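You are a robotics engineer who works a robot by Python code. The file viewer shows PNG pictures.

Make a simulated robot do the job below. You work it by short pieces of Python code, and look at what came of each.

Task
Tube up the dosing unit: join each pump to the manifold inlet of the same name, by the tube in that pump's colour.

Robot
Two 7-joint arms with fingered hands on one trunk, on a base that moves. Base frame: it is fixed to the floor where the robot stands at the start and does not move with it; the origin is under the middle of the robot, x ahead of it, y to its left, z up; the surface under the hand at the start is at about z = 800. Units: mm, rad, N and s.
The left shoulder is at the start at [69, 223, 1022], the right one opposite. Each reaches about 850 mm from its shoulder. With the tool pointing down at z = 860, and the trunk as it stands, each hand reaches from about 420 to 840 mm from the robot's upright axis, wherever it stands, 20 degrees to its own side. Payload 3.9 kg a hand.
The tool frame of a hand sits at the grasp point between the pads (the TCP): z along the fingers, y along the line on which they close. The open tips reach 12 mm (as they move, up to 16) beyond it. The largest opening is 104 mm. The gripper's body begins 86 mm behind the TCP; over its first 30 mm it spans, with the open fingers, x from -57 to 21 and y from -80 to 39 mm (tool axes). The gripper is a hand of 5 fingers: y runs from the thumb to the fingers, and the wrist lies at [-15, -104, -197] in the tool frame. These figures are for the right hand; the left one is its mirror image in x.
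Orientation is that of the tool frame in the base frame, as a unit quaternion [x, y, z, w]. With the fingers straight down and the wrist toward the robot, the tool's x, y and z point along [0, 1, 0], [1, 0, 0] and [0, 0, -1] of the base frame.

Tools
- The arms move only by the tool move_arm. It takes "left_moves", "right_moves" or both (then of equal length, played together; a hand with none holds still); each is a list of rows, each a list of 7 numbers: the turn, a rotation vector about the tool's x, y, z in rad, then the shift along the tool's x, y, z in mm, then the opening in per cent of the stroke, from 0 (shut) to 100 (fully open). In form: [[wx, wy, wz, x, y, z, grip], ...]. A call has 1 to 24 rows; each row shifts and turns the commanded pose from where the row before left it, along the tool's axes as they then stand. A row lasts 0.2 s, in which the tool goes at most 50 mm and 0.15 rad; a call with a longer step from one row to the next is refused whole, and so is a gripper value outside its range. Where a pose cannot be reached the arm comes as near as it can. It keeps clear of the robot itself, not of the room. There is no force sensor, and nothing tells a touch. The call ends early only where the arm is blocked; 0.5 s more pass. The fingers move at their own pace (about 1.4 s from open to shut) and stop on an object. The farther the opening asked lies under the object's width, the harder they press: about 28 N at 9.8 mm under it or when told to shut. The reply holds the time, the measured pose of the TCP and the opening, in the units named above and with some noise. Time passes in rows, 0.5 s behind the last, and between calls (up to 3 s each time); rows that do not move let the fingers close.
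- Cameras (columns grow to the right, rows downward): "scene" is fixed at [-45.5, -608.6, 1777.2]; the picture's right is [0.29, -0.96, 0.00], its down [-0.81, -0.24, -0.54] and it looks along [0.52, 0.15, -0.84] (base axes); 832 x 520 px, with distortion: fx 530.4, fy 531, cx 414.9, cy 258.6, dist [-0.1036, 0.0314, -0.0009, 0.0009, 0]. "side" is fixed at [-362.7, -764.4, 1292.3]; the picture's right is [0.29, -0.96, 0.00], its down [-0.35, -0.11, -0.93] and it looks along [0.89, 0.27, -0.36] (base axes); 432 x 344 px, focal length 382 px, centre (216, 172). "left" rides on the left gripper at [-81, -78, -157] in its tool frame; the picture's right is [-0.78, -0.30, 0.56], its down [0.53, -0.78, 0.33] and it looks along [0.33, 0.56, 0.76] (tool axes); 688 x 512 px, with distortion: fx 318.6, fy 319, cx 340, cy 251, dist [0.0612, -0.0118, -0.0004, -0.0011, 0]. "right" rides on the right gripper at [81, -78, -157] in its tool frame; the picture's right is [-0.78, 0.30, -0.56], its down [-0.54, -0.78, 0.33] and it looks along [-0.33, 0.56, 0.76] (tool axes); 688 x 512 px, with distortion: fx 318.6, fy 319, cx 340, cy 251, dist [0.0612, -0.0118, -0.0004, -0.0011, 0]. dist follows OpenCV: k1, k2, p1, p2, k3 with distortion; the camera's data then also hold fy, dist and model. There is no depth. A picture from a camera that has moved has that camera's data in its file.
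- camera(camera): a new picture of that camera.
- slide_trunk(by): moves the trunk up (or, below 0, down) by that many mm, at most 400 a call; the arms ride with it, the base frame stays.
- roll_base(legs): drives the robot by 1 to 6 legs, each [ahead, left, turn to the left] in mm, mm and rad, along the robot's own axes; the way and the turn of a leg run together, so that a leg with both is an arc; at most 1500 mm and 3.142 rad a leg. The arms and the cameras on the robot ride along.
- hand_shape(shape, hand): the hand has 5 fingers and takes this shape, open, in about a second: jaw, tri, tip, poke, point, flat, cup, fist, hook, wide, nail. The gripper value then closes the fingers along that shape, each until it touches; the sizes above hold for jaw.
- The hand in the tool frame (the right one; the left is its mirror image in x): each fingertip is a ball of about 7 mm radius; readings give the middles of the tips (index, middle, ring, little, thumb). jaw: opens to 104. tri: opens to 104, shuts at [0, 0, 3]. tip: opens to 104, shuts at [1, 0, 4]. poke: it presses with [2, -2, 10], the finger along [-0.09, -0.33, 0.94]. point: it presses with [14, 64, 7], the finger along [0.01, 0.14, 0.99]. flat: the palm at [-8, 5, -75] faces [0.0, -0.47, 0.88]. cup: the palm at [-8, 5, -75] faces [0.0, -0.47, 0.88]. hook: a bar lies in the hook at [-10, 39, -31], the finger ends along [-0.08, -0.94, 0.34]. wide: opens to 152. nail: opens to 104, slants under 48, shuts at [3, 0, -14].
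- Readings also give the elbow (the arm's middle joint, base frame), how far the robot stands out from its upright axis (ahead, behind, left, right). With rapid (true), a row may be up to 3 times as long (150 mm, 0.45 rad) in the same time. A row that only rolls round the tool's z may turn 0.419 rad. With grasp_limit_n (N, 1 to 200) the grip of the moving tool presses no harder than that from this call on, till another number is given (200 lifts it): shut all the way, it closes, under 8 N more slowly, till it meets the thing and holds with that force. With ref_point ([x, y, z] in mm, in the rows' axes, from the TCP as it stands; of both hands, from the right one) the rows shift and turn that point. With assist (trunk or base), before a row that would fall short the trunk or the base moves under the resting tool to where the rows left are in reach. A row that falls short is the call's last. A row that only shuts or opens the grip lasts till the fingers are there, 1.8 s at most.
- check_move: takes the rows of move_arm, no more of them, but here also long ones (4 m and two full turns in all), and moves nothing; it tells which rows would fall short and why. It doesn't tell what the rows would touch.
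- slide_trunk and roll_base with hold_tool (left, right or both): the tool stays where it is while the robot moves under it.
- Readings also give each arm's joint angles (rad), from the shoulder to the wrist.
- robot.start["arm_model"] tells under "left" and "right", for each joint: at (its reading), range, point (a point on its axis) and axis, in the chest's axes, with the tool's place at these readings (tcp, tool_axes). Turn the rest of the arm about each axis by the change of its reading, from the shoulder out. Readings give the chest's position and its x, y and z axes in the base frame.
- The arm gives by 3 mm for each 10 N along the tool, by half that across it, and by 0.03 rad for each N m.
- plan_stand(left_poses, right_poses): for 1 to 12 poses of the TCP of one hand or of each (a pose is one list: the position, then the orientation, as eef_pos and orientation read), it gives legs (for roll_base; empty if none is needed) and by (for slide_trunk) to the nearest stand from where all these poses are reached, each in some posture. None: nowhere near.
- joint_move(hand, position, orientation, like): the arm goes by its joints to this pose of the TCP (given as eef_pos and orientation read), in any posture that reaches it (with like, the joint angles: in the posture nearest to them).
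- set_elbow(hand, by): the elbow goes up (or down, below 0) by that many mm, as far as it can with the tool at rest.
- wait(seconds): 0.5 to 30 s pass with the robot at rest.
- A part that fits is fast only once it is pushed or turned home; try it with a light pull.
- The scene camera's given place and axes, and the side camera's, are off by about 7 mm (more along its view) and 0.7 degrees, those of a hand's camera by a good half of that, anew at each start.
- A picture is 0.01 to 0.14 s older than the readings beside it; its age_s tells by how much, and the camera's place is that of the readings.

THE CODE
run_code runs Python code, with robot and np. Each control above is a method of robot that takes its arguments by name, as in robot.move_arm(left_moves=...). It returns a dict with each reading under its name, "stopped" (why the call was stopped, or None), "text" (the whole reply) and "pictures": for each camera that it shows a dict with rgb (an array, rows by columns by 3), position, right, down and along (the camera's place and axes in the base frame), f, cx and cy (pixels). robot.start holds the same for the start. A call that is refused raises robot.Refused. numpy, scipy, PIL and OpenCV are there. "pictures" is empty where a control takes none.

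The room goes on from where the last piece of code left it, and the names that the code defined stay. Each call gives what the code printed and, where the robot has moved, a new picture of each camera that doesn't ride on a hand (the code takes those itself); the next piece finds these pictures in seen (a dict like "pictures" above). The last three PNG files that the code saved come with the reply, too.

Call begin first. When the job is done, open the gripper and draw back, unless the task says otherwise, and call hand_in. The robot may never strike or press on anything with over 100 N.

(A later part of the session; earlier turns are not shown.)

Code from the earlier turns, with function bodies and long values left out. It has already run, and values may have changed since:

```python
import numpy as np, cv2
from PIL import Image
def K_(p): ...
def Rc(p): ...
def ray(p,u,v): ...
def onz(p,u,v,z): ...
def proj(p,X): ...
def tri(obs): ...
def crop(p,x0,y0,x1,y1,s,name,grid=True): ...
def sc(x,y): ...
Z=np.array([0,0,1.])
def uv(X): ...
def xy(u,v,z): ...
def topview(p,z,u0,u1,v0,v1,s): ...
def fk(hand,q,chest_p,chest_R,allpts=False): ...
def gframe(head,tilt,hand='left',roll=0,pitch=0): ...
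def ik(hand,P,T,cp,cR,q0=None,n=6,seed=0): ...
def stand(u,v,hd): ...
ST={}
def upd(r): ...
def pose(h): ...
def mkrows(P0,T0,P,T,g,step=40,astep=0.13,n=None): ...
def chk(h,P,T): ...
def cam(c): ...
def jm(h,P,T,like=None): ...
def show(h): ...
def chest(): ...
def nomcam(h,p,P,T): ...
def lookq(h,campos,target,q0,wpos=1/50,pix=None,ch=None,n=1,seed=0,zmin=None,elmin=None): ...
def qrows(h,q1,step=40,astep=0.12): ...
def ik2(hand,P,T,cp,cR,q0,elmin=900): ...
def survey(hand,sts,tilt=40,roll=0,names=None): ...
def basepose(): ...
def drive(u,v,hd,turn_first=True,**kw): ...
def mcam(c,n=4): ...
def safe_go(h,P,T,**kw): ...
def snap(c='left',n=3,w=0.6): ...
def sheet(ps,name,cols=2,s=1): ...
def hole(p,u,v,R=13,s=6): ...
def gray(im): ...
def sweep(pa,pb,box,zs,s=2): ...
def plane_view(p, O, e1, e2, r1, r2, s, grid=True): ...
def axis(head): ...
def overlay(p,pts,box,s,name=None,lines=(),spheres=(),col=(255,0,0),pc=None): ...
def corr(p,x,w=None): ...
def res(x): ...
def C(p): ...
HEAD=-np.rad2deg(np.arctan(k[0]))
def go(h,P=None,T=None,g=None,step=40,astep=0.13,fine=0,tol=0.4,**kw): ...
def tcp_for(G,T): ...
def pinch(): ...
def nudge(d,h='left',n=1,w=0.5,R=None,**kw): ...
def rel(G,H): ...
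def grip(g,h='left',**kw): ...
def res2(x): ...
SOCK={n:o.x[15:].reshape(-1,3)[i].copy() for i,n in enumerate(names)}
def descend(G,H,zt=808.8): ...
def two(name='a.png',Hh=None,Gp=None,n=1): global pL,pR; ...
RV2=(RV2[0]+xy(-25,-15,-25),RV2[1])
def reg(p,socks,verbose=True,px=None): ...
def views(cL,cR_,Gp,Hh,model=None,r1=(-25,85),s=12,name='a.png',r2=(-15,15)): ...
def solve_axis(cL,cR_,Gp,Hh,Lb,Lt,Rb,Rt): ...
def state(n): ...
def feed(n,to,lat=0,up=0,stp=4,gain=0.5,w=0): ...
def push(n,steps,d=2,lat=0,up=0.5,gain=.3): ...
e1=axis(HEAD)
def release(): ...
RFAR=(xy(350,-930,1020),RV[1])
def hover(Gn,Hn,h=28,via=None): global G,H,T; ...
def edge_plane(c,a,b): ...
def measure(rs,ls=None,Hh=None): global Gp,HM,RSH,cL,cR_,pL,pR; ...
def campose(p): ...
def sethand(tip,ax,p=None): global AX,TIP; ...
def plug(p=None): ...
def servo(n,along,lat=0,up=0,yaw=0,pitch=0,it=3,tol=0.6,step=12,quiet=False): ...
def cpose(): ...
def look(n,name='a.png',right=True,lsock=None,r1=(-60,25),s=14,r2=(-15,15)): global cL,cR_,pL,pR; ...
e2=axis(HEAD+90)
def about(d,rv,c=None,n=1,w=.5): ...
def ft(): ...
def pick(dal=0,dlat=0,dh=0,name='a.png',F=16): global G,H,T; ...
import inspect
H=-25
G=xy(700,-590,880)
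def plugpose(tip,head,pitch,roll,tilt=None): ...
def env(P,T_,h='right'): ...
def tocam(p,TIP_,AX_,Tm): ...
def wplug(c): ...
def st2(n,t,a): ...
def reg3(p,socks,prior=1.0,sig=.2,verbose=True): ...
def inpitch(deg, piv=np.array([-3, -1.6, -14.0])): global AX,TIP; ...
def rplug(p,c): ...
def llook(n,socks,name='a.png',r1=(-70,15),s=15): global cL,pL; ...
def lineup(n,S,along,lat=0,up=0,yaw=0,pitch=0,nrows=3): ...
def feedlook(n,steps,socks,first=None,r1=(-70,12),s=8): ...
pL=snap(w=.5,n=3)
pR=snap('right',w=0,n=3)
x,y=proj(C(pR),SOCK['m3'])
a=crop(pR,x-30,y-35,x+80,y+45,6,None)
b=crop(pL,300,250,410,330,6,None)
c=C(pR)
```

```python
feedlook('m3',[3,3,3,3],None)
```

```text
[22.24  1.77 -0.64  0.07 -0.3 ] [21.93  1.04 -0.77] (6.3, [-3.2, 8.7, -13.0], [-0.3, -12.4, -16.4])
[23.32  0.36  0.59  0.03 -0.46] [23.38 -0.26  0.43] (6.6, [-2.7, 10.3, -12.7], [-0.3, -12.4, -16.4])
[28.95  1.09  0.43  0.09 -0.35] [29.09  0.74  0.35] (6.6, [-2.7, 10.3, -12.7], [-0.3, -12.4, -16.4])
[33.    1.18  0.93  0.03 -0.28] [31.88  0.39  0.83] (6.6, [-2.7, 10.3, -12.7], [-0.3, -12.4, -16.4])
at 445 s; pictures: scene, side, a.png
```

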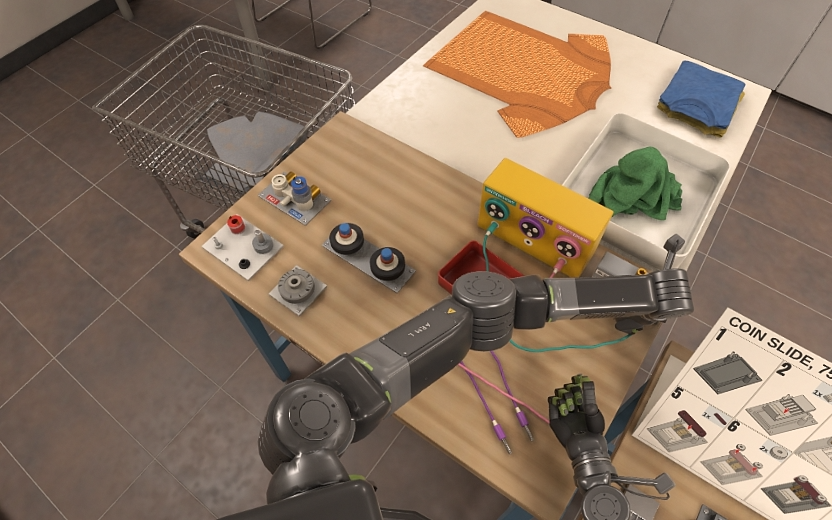

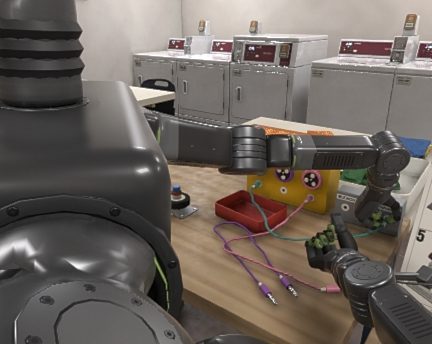

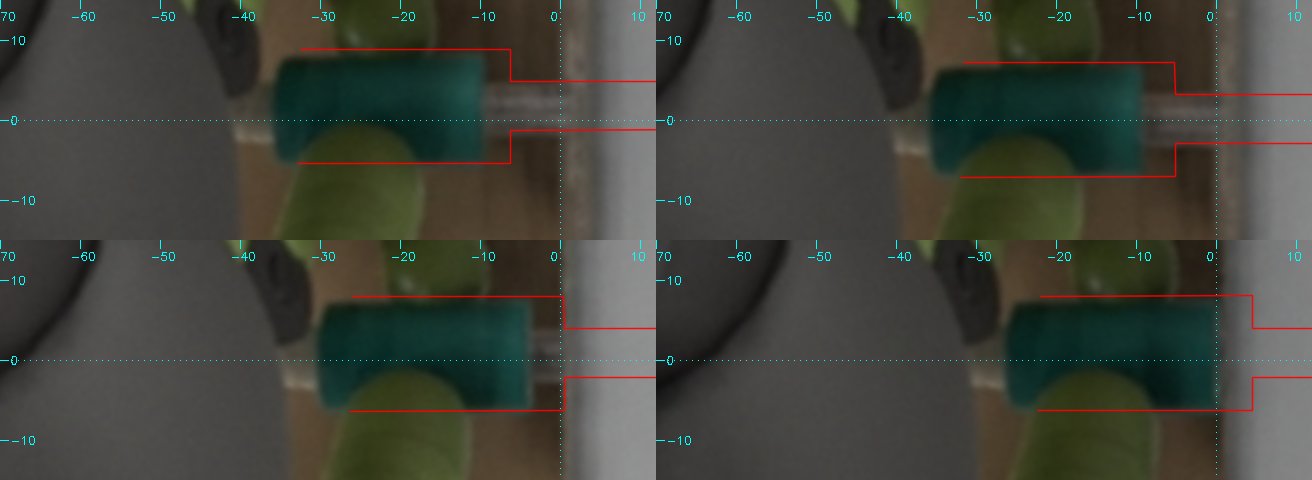

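```python
feedlook('m3',[2,1.5,-6,-3,5,3],None)
```

```text
[33.81  0.91 -1.24  0.07 -0.44] [33.02  0.05 -0.27] (6.6, [-2.7, 10.3, -12.7], [-0.3, -12.4, -16.4])
[34.19  0.76 -1.16  0.06 -0.47] [33.34 -0.09 -0.24] (6.6, [-2.7, 10.3, -12.7], [0.0, -13.2, -16.0])
[33.57  0.51 -0.73 -0.03 -0.19] [32.95  0.95  0.08] (6.6, [-3.5, 8.5, -13.1], [-1.2, -13.9, -15.5])
[31.94  0.44  0.19  0.11 -0.3 ] [31.16  0.59  0.29] (5.2, [-3.5, 8.5, -13.1], [-2.1, -12.9, -15.4])
[34.1   1.27 -0.65 -0.04 -0.29] [32.95  1.35 -0.32] (5.3, [-3.5, 8.5, -13.1], [-0.6, -12.9, -14.9])
[33.97  0.82 -0.81  0.16 -0.35] [33.08  0.04  0.08] (5.6, [-3.5, 8.5, -13.1], [-0.8, -13.7, -15.4])
at 451 s; pictures: scene, side, a.png
```

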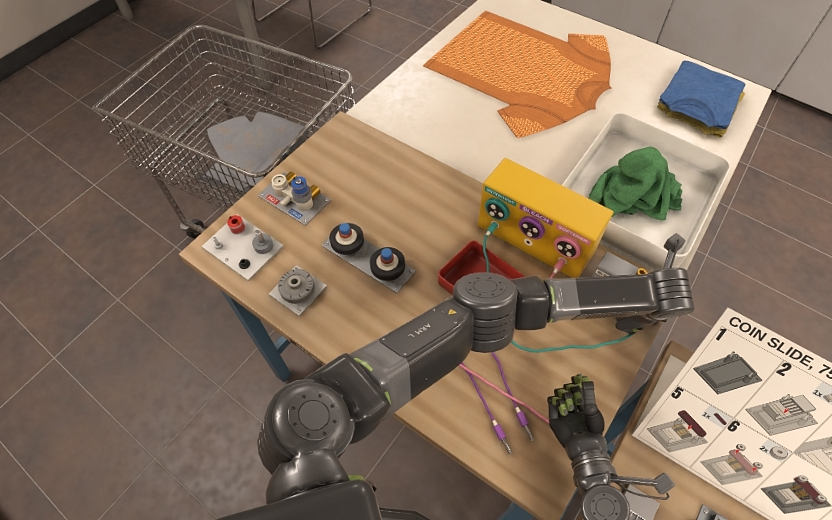

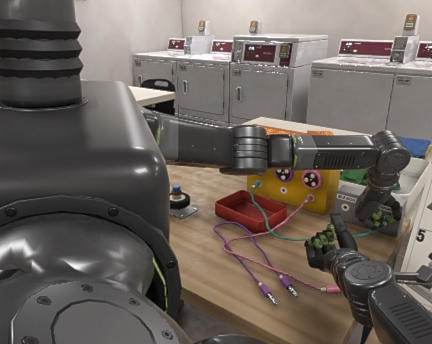

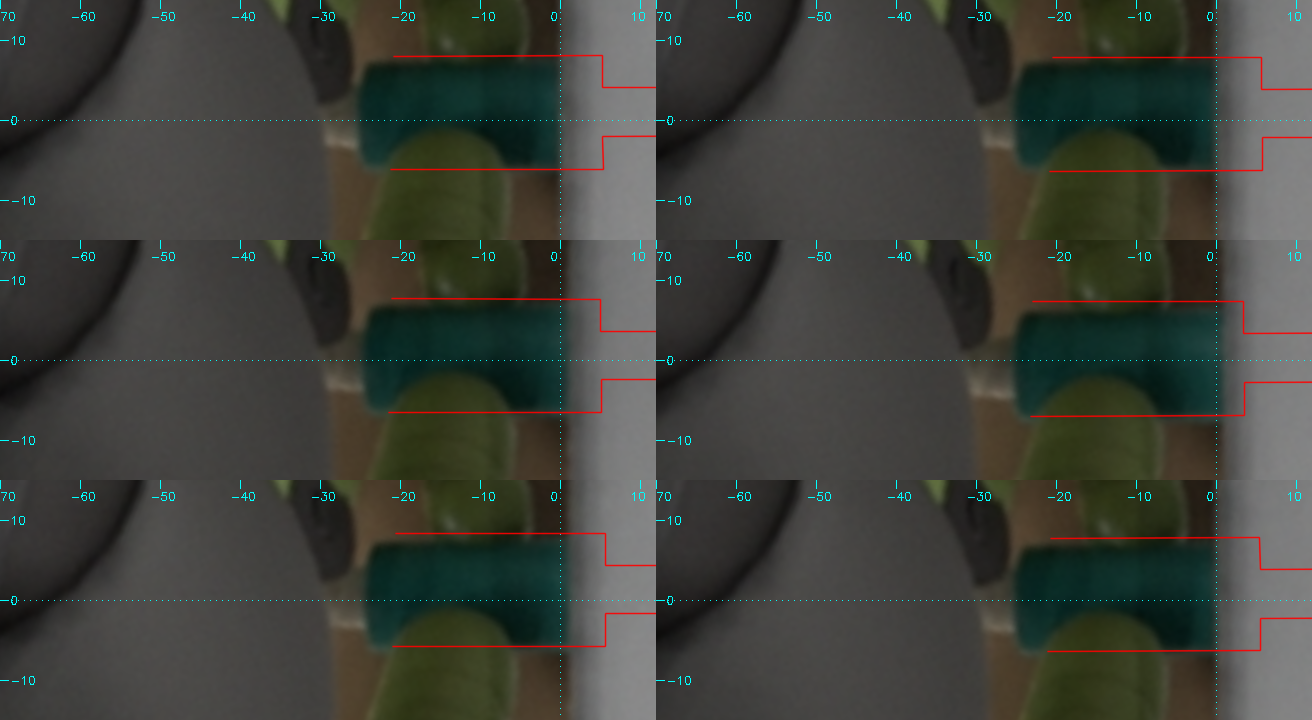

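```python
def release2(roll):
    upv=Z*np.cos(np.deg2rad(roll))-e2*np.sin(np.deg2rad(roll))
    grip(28)
    nudge(-10*e1+10*upv,n=2,w=0);nudge(-30*e1+35*upv,n=3,w=0)
nudge(-5*e1)
release2(-35)
upd(robot.wait(seconds=.6));show('left')
pL=snap(w=0,n=2);pR=snap('right',w=0,n=2)
Image.fromarray(np.hstack([pL['rgb'],pR['rgb']])).save('b.png')
cL=reg3(pL,['m1','m2'])
views(cL,None,SOCK['m3'],HEAD,(SOCK['m3']+28.5*e1,e1),r1=(-60,20),s=14)
```

```text
grip 28 30.2 [-1.6, 22.2, -13.9] [-1.5, -21.6, -14.7]
left uvz [ 754.39 -680.26  867.1 ] q [1.196, 0.658, -1.045, 1.216, 0.873, -1.613, 2.911] elbow [ 515.3  -404.42 1051.9 ] w 30.2
reg3 shift [0.44 0.01 0.19] prior [-0.25 -0.21  0.1 ]
at 457 s; pictures: scene, side, b.png, a.png
```

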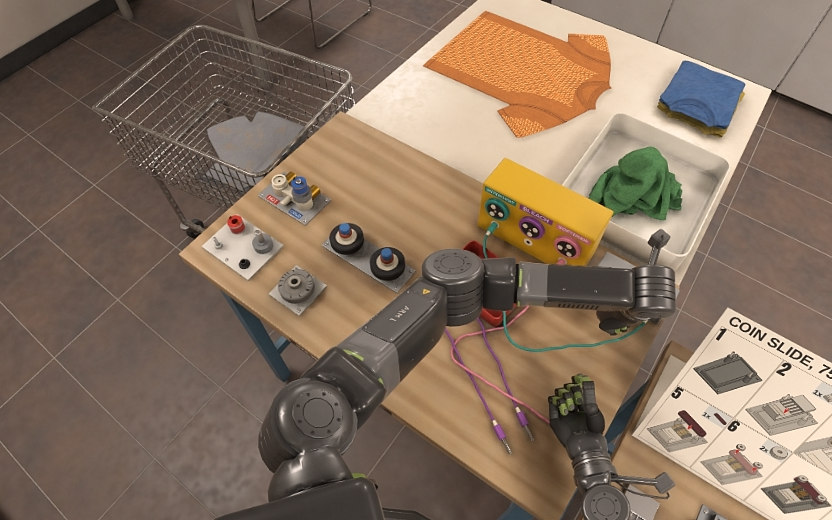

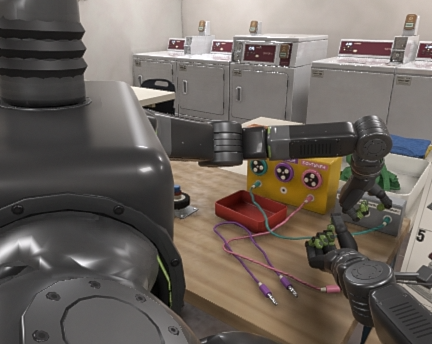

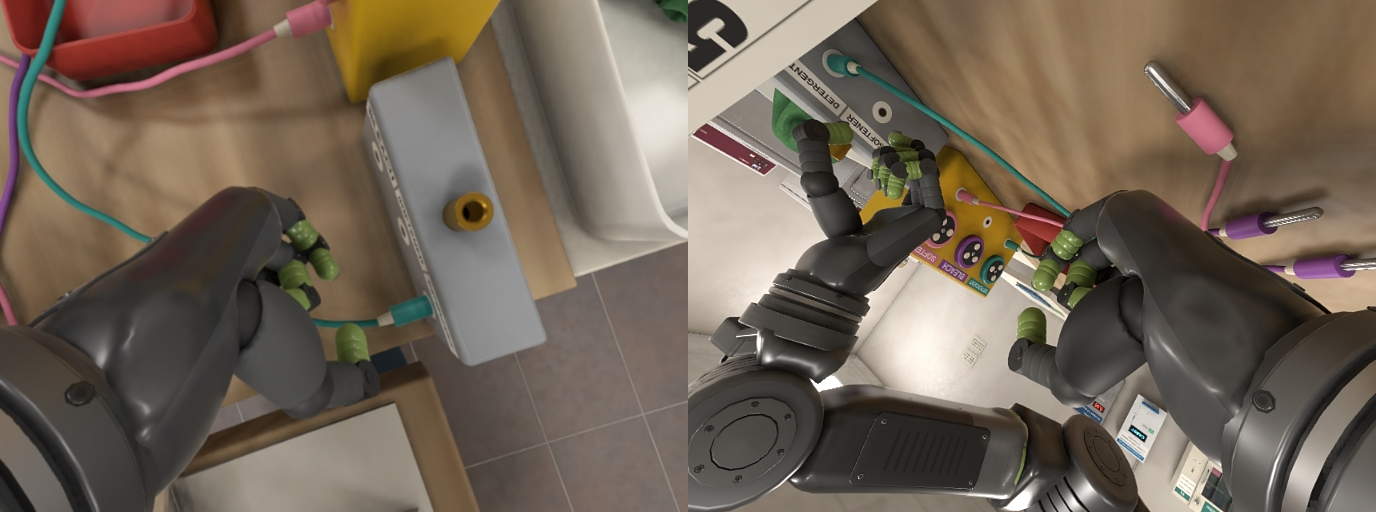

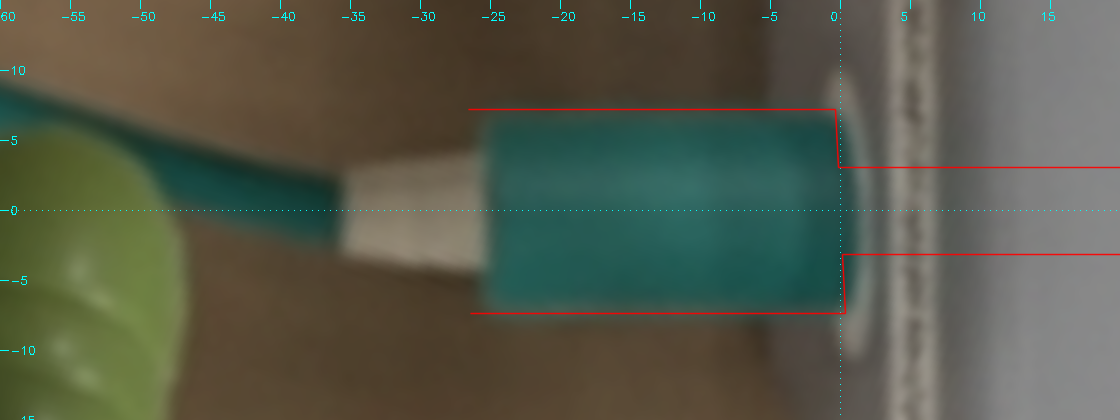

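```python
safe_go('right',xy(440,-720,960),RV2[1]);safe_go('right',RFAR[0],RFAR[1]) if isinstance(RFAR,(tuple,list)) else print(RFAR)
show('right')
T=gframe(-30,21,roll=-15)
safe_go('left',tcp_for(xy(660,-600,940),T),T,step=25)
T=gframe(-60,10,roll=-10)
safe_go('left',tcp_for(xy(500,-470,1000),T),T,step=30)
show('left')
p=snap(n=2);Image.fromarray(p['rgb']).save('b.png')
Image.fromarray(topview(C(p),805,380,860,-760,-260,2)).save('a.png')
```

```text
right uvz [ 349.94 -927.46 1018.2 ] q [1.063, 0.791, -1.033, 1.367, 2.491, -1.309, 1.063] elbow [  -41.56 -1047.89  1032.1 ] w 12.5
NOT REACHABLE [ 497.59 -470.79  985.91] left hand would fall short: row 6 (row 6: joint 4 at its end (1 is at the shoulder); short by 17.0 mm and 0.035 rad; the last pose is in reach with the trunk moved by -100.0 mm; with assist the robot looks for a place from which the rows are in reach)
left fin
left uvz [ 659.28 -605.03  925.5 ] q [1.234, 0.96, -1.148, 1.852, 0.878, -1.859, 2.597] elbow [ 514.57 -309.71 1080.  ] w 30.2
at 463 s; pictures: scene, side, b.png, a.png
```

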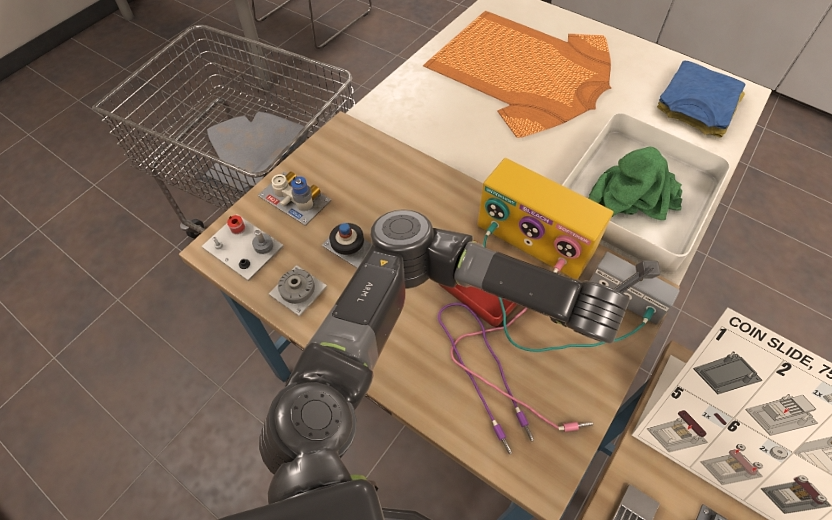

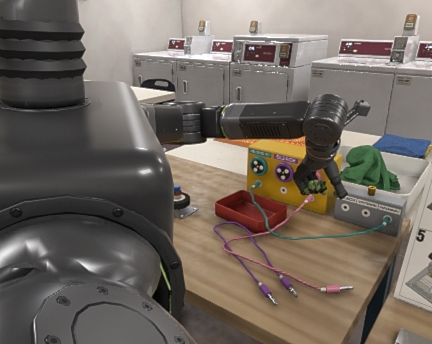

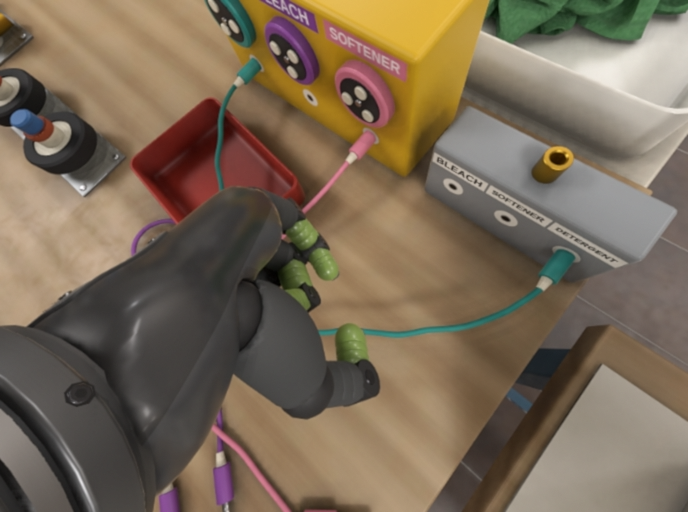

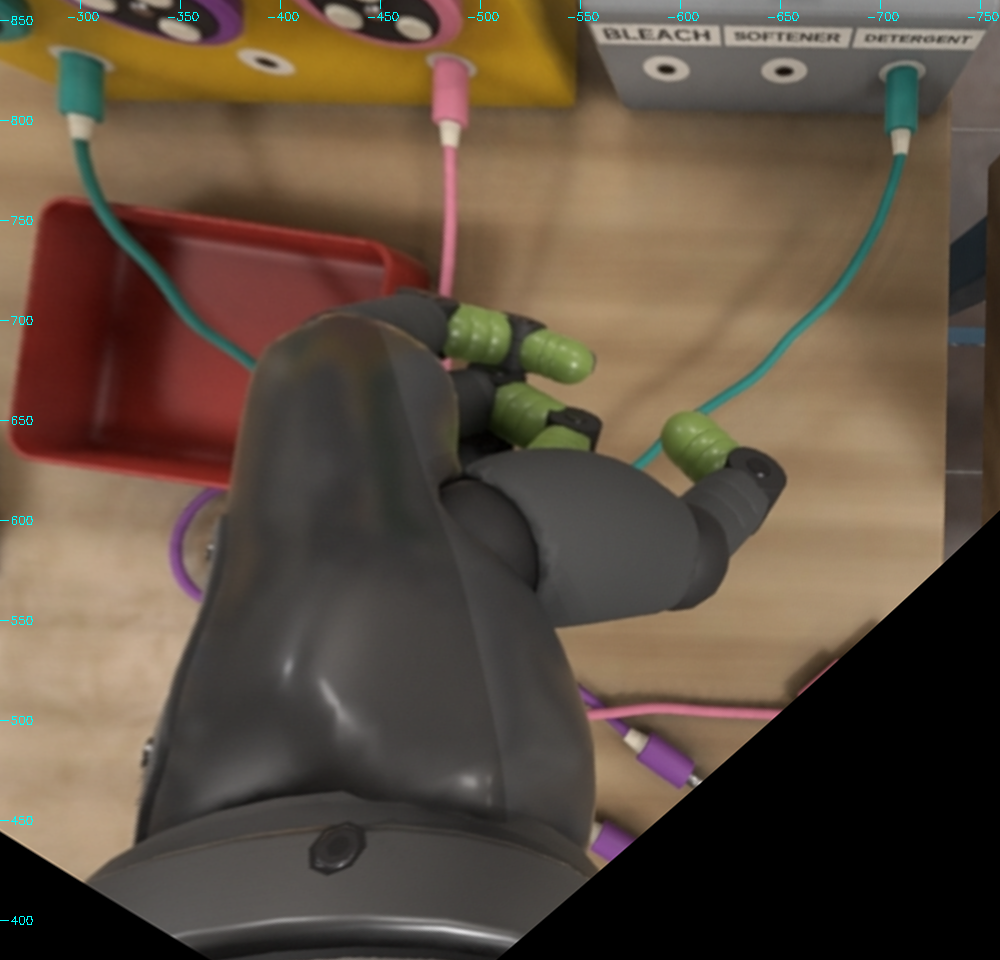

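```python
crop(seen['scene'],425,285,605,465,5,'b.png')
T=gframe(-90,18,roll=-10)
ok=safe_go('left',tcp_for(xy(610,-400,930),T),T,step=30)
show('left')
p=snap(n=2);Image.fromarray(p['rgb']).save('c.png')
Image.fromarray(topview(C(p),805,380,760,-740,-300,2.6)).save('a.png')
```

```text
left uvz [ 607.13 -400.43  916.8 ] q [1.037, 1.888, -1.251, 2.138, 1.271, -0.796, 1.246] elbow [ 350.16 -104.73 1205.2 ] w 30.2
at 466 s; pictures: scene, side, b.png, c.png, a.png
```

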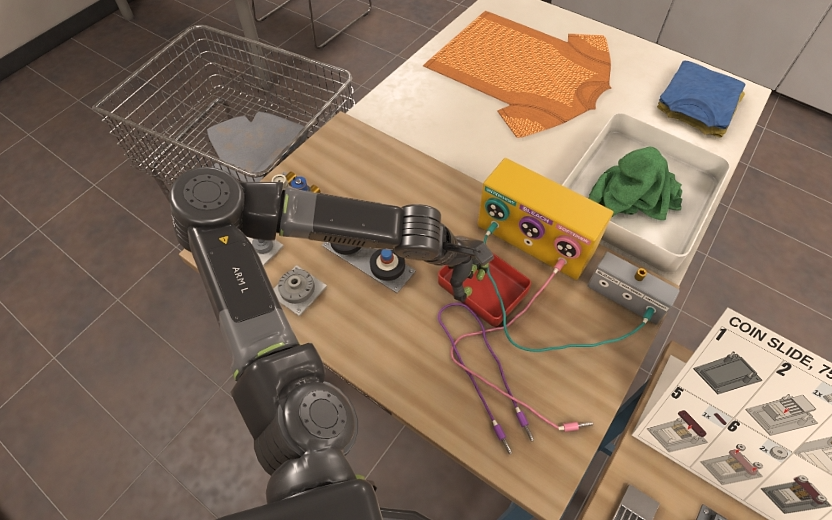

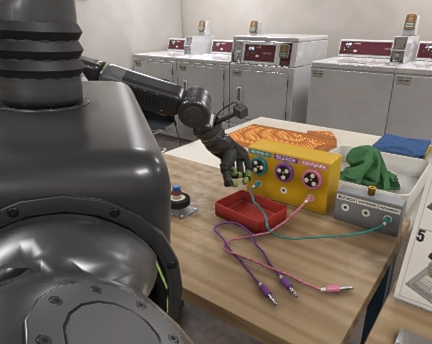

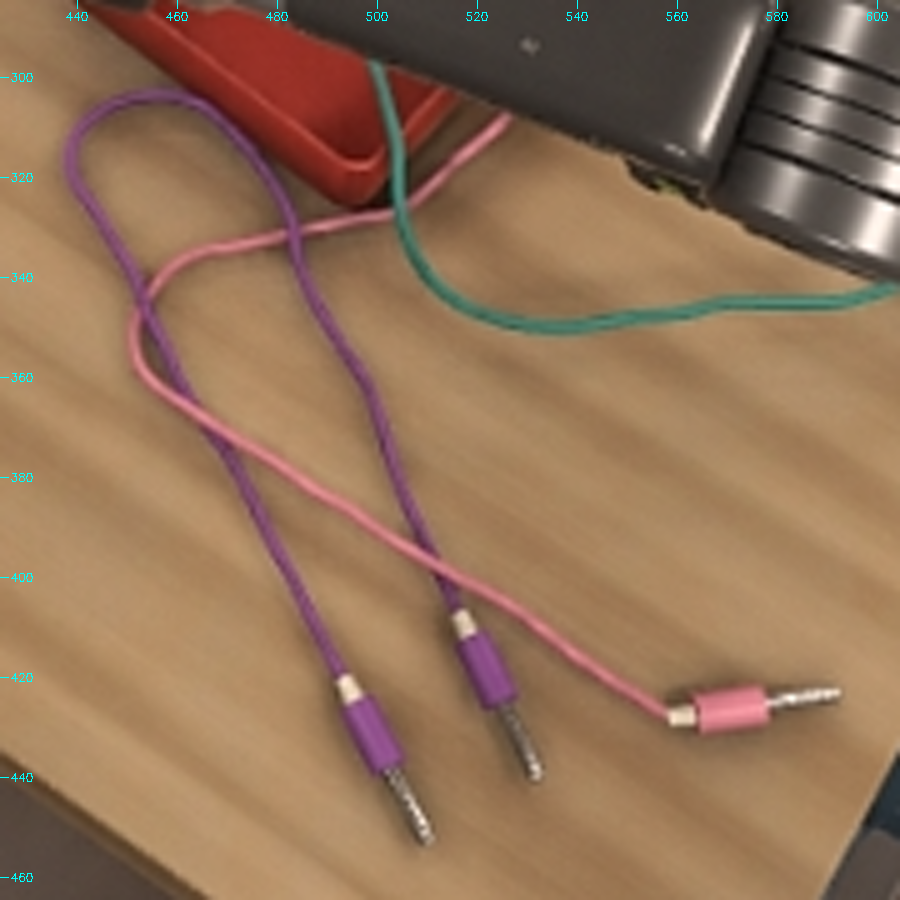

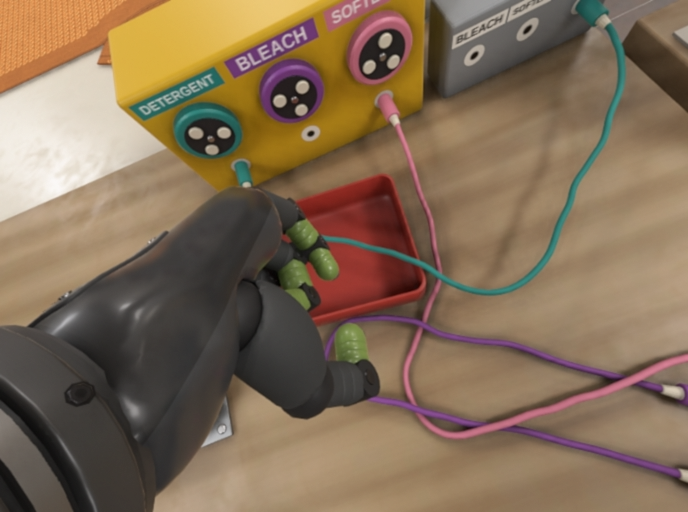

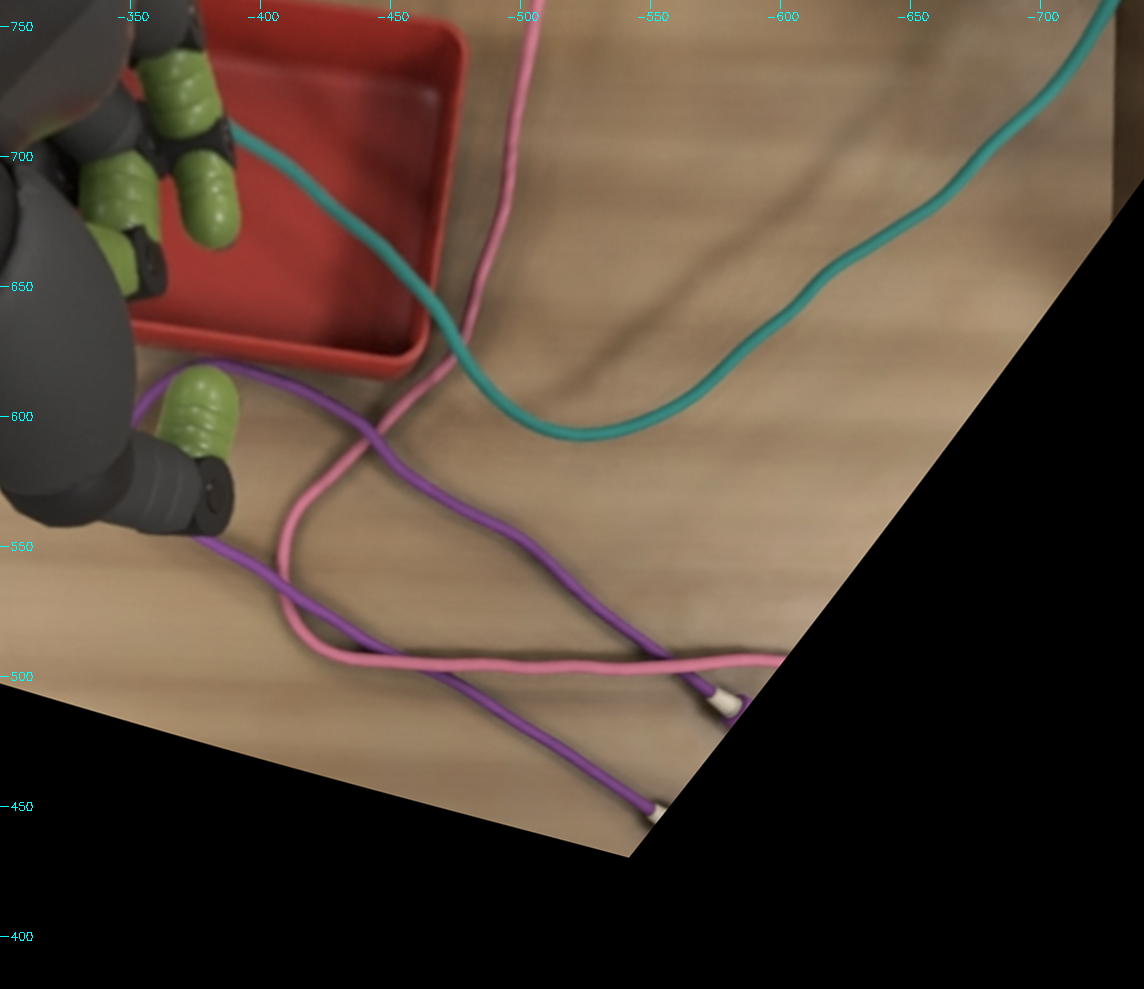

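```python
ps=seen['scene']
Image.fromarray(topview(ps,803,330,850,-760,20,1.6)).save('a.png')
ch=chest();q0=np.array(ST['left_joint angles'])
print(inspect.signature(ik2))
for (u_,v_) in [(430,-420),(440,-330),(450,-270),(520,-320),(540,-300)]:
    out=[]
    for hd in (-20,-50,-80,-110):
        T=gframe(hd,21);c=chk('left',tcp_for(xy(u_,v_,808),T),T);out.append('ok' if 'every row is in reach' in c['text'] else 'NO')
    print(u_,v_,out)
```

```text
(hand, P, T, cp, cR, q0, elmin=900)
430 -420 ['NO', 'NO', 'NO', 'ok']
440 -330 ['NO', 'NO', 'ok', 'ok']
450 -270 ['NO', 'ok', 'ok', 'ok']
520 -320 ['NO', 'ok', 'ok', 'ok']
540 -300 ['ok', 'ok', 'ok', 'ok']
at 466 s; pictures: scene, side, a.png
```

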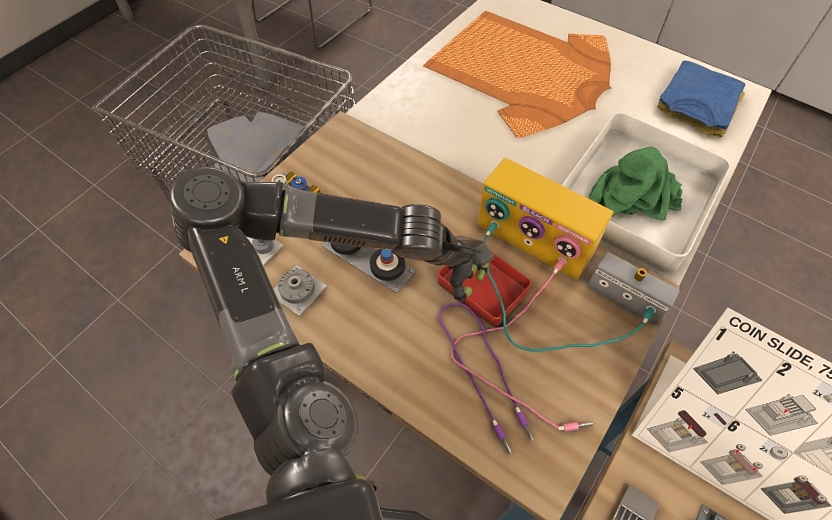

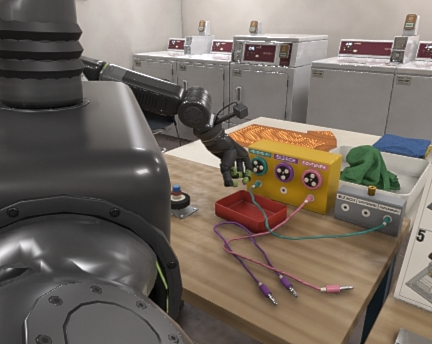

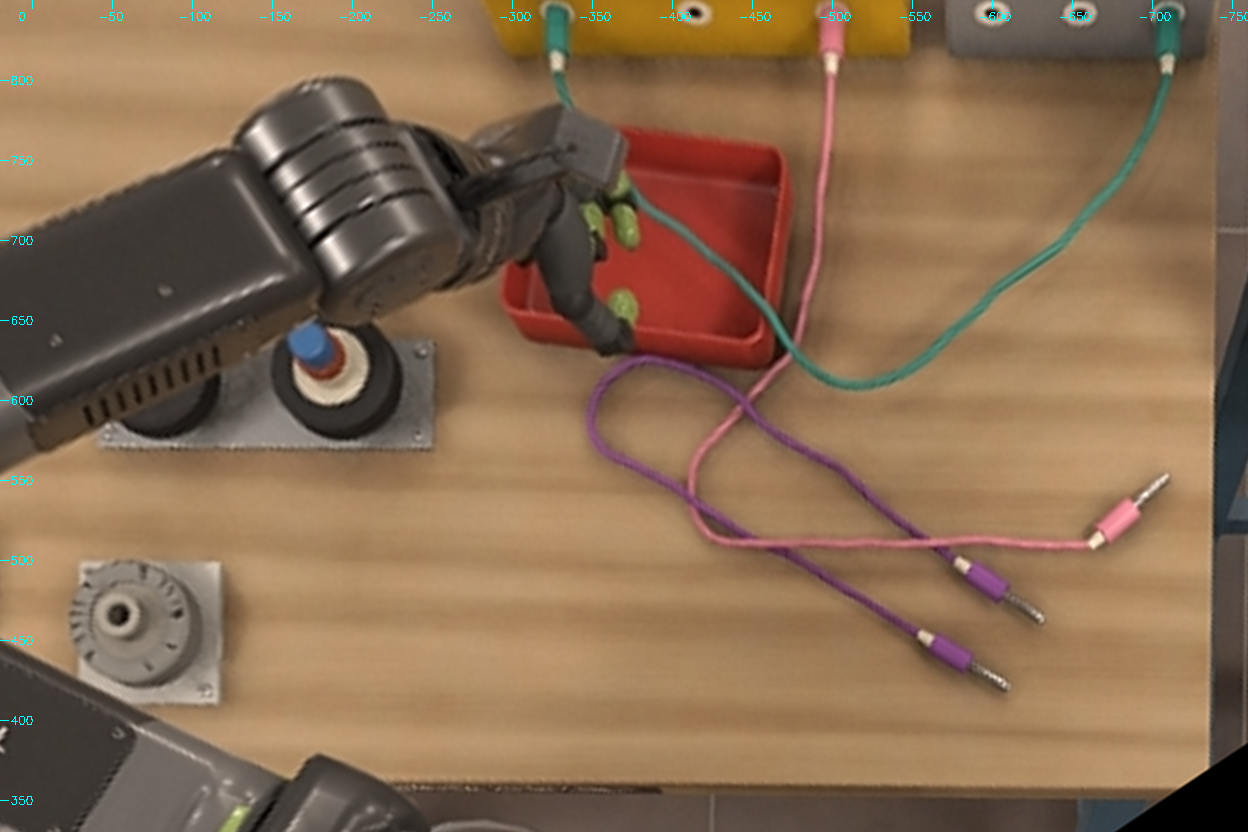

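```python
for (u_,v_,z_,hd) in [(523,-676,808,-48),(523,-676,870,-60),(460,-600,870,-100),(430,-480,870,-120),(430,-330,860,-120),(435,-390,808,-120),(435,-390,808,-140),(480,-597,808,-125),(436,-573,808,-122)]:
    T=gframe(hd,21);c=chk('left',tcp_for(xy(u_,v_,z_),T),T);print(u_,v_,z_,hd,'ok' if 'every row is in reach' in c['text'] else c['text'][:200])
TILT=21
hover(xy(520,-675,808),-48,via=80)
```

```text
523 -676 808 -48 ok
523 -676 870 -60 ok
460 -600 870 -100 left hand would fall short: row 6 (row 6: joint 4 at its end (1 is at the shoulder); short by 13.0 mm and 0.017 rad; the last pose is in reach with the trunk moved by 50.0 mm; with assist the robot lo
430 -480 870 -120 left hand would fall short: row 5, 6 (row 5: joint 4 at its end (1 is at the shoulder); short by 9.0 mm and 0.017 rad; the last pose is in reach with the trunk moved by 50.0 mm; with assist the robot 
430 -330 860 -120 ok
435 -390 808 -120 ok
435 -390 808 -140 ok
480 -597 808 -125 ok
436 -573 808 -122 ok
left uvz [ 521.43 -677.24  821.8 ] q [1.297, 0.627, -1.707, 2.009, 0.677, -1.932, 2.909] elbow [ 523.07 -416.7  1062.6 ] w 30.2
[ 0.43 -0.51 27.95]
at 471 s; pictures: scene, side, a.png
```

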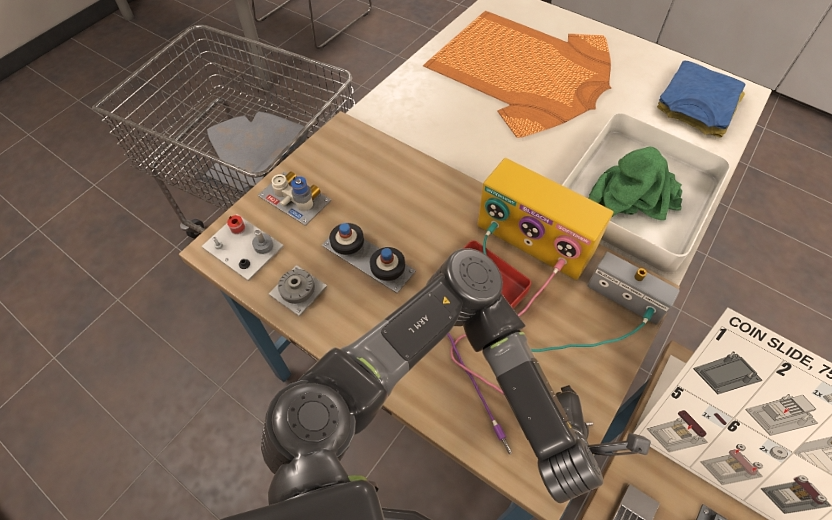

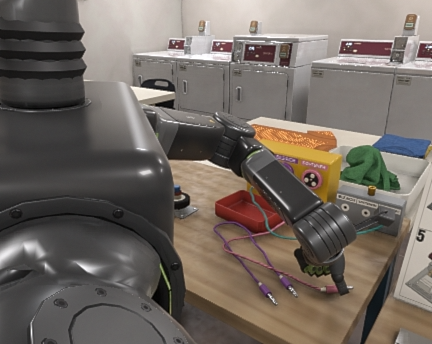

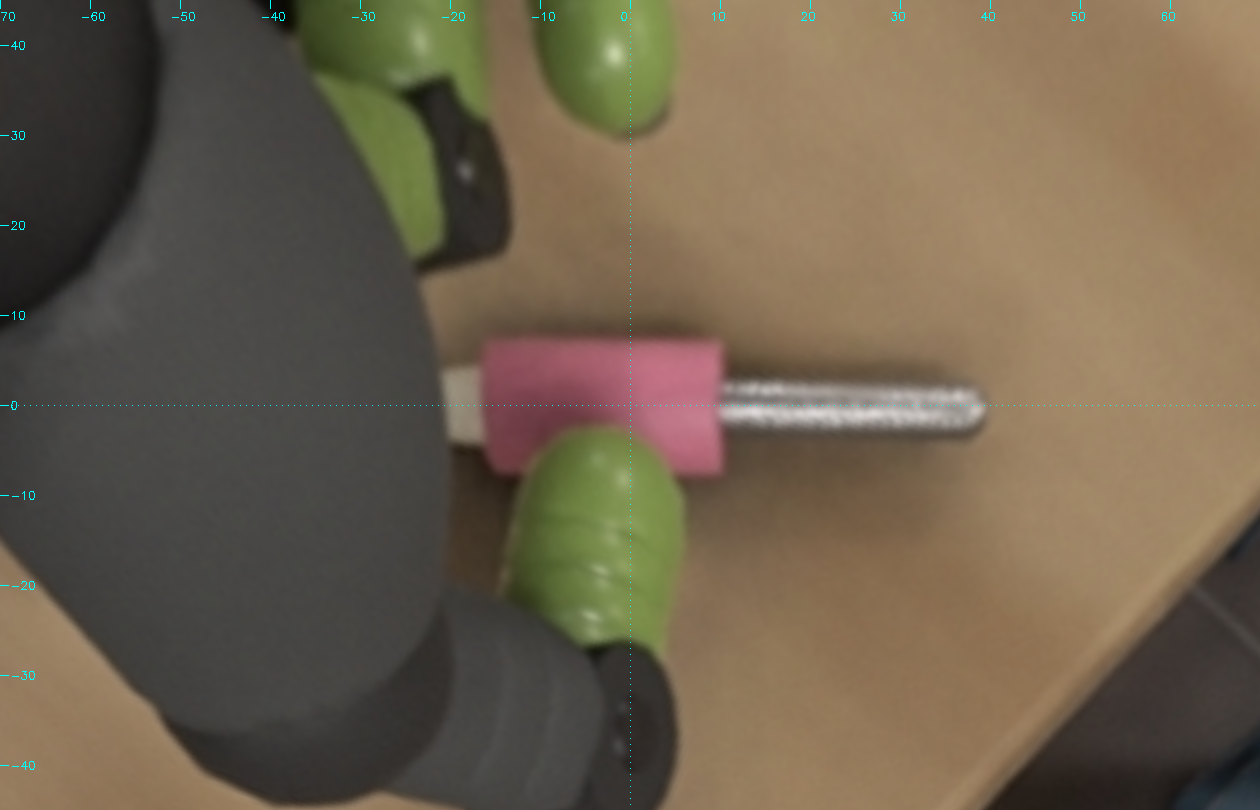

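```python
pick(-4.8,-0.2,-0.5)
```

```text
[0.04 0.32 4.06]
[-0.58 -0.12 -0.12] 29.8 [-1.6, 22.2, -13.9] [-2.6, -21.5, -15.8]
grip 0 10.2 [-4.0, 10.3, -13.9] [-2.3, -15.2, -16.8]
[-0.27 -0.3  -0.13] 8.6 [-3.7, 9.9, -13.8] [-3.5, -14.2, -14.8]
[ 0.02 -0.05 13.63] 8.5 [-4.2, 10.2, -13.3] [-3.5, -14.2, -14.8]
grip 0 7.5 [-3.5, 9.6, -14.7] [-3.5, -14.2, -14.8]
7.5 [-3.5, 9.6, -14.7] [-3.5, -14.2, -14.8]
at 481 s; pictures: scene, side, a.png
```

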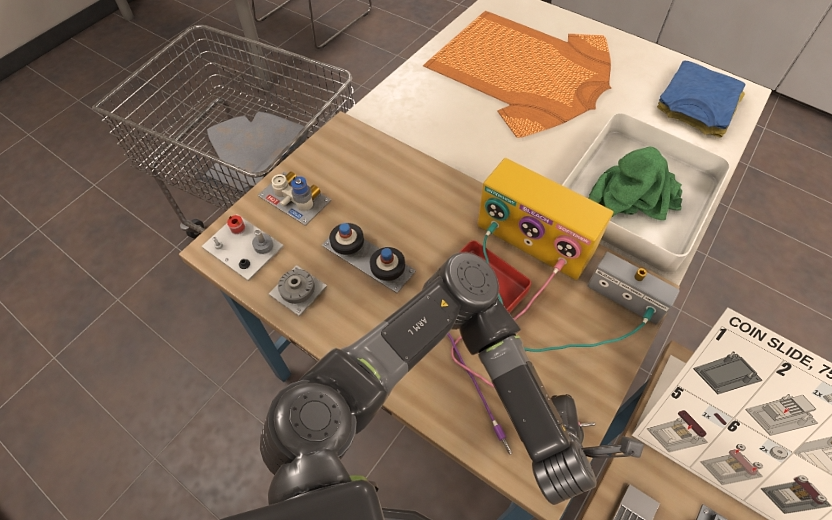

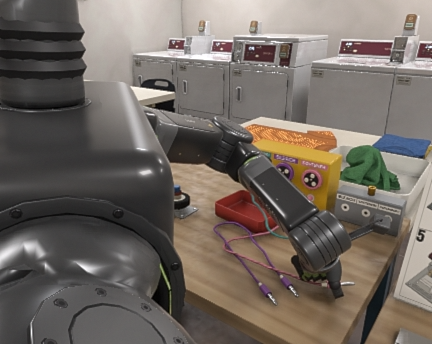

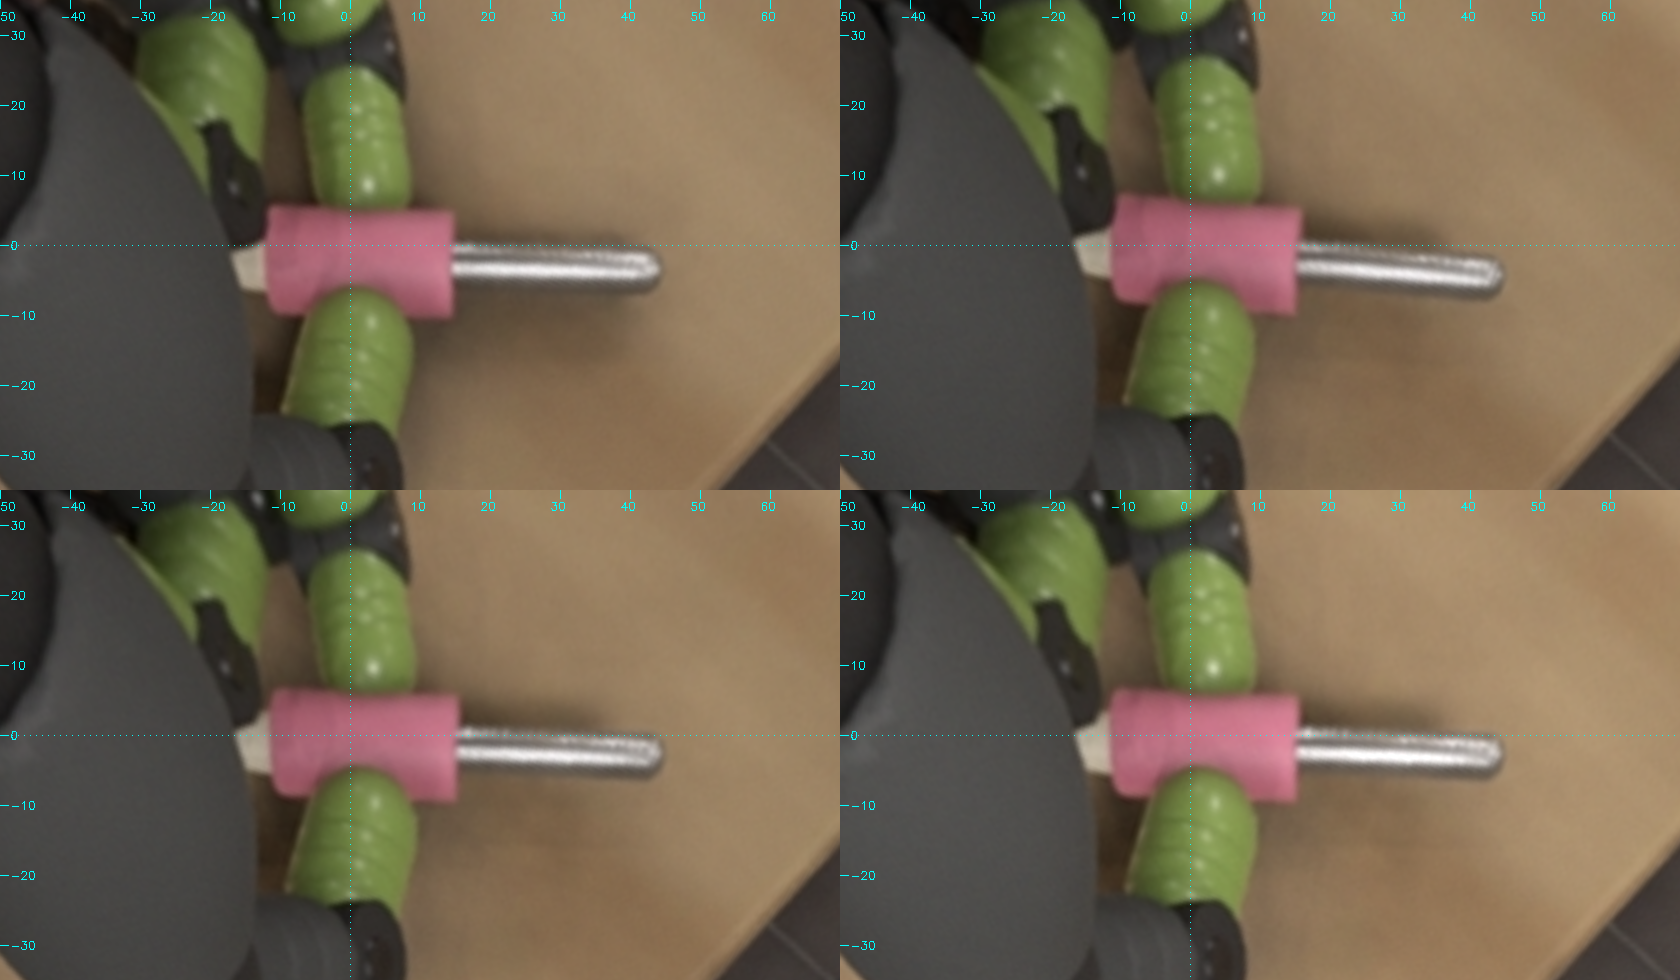

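```python
def carry(path,step=18,astep=.09):
    global H,T,G
    for u_,v_,z_,hd,*r in path:
        T=gframe(hd,TILT,roll=r[0] if r else 0)
        if not safe_go('left',tcp_for(xy(u_,v_,z_),T),T,step=step,astep=astep): return False
        H=hd;G=xy(u_,v_,z_);print(uv(pinch()),ST['left_grip_width'])
        if ST['left_grip_width']<4: print('grip?');return False
    return True
carry([(510,-655,848,-65),(470,-590,848,-100),(440,-500,845,-125),(430,-400,845,-130),(435,-300,840,-130)])
upd(robot.wait(seconds=.6));p=snap(n=1,w=0);Image.fromarray(p['rgb']).save('b.png')
Image.fromarray(topview(C(p),805,350,700,-660,-200,2.4)).save('a.png')
```

```text
[ 509.72 -654.7   849.25] 7.5
[ 470.91 -590.33  846.54] 7.5
[ 440.41 -501.9   845.84] 6.8
[ 430.61 -397.51  845.35] 6.8
[ 434.75 -299.84  838.64] 6.8
at 491 s; pictures: scene, side, b.png, a.png
```

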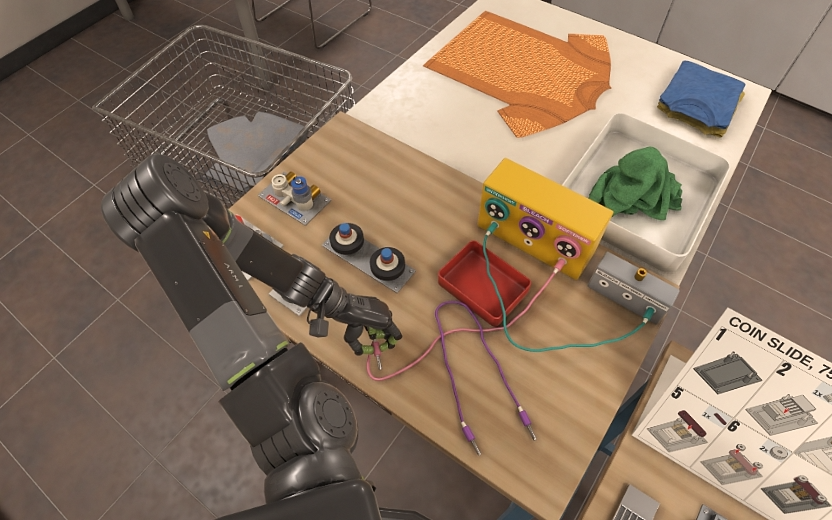

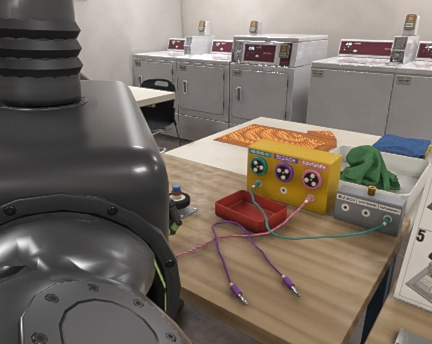

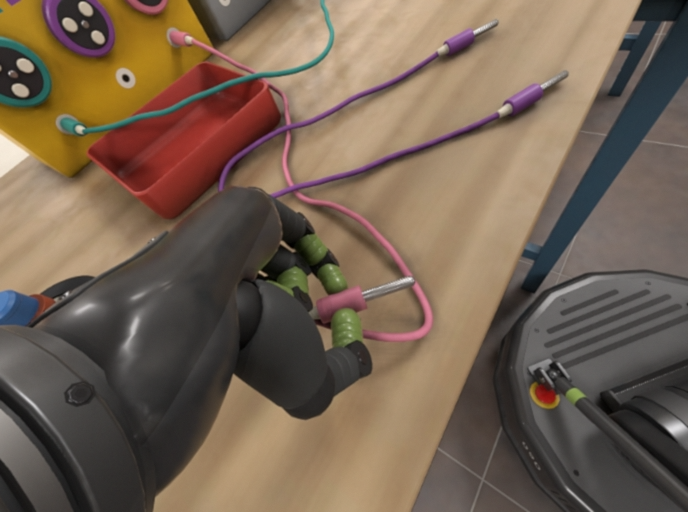

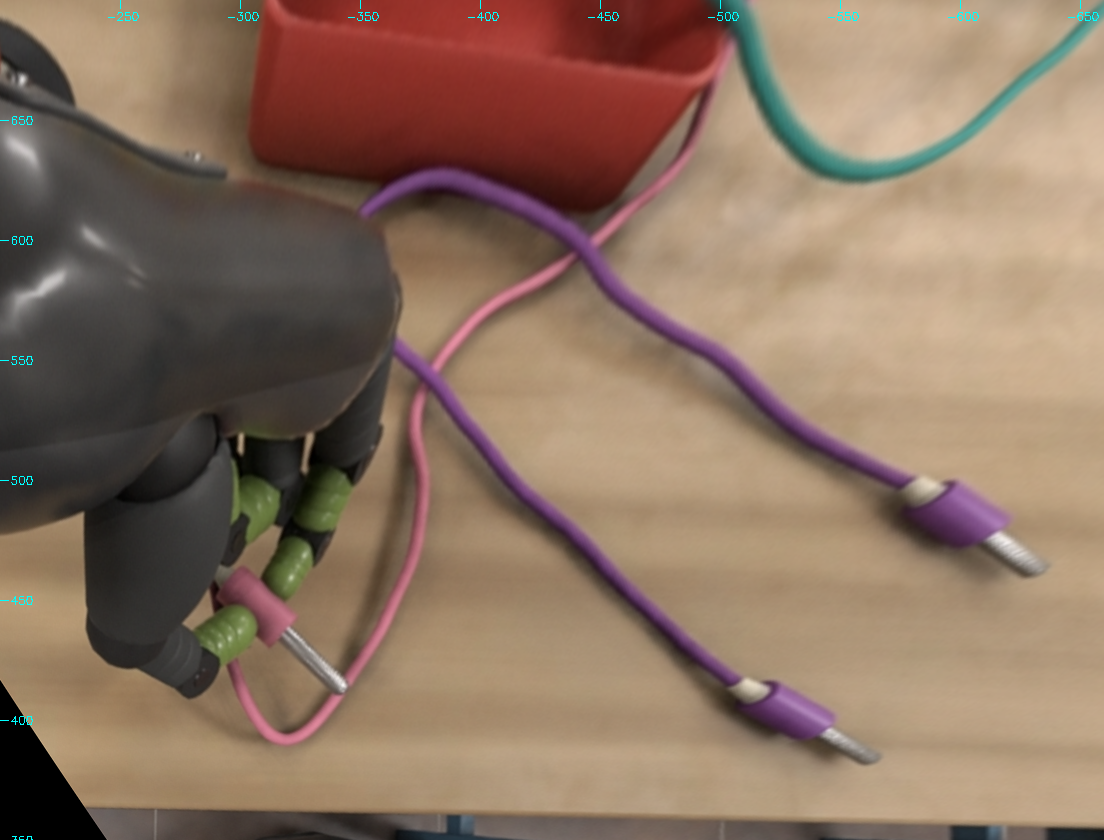

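```python
carry([(465,-260,835,-90),(485,-265,828,-50)])
upd(robot.wait(seconds=.6));p=snap(n=1,w=0);Image.fromarray(p['rgb']).save('b.png')
Image.fromarray(plane_view(C(p),pinch(),axis(H),axis(H+90),(-70,70),(-45,45),7)).save('a.png')
```

```text
[ 464.36 -259.14  834.84] 6.8
[ 484.79 -265.4   829.44] 6.8
at 496 s; pictures: scene, side, b.png, a.png
```

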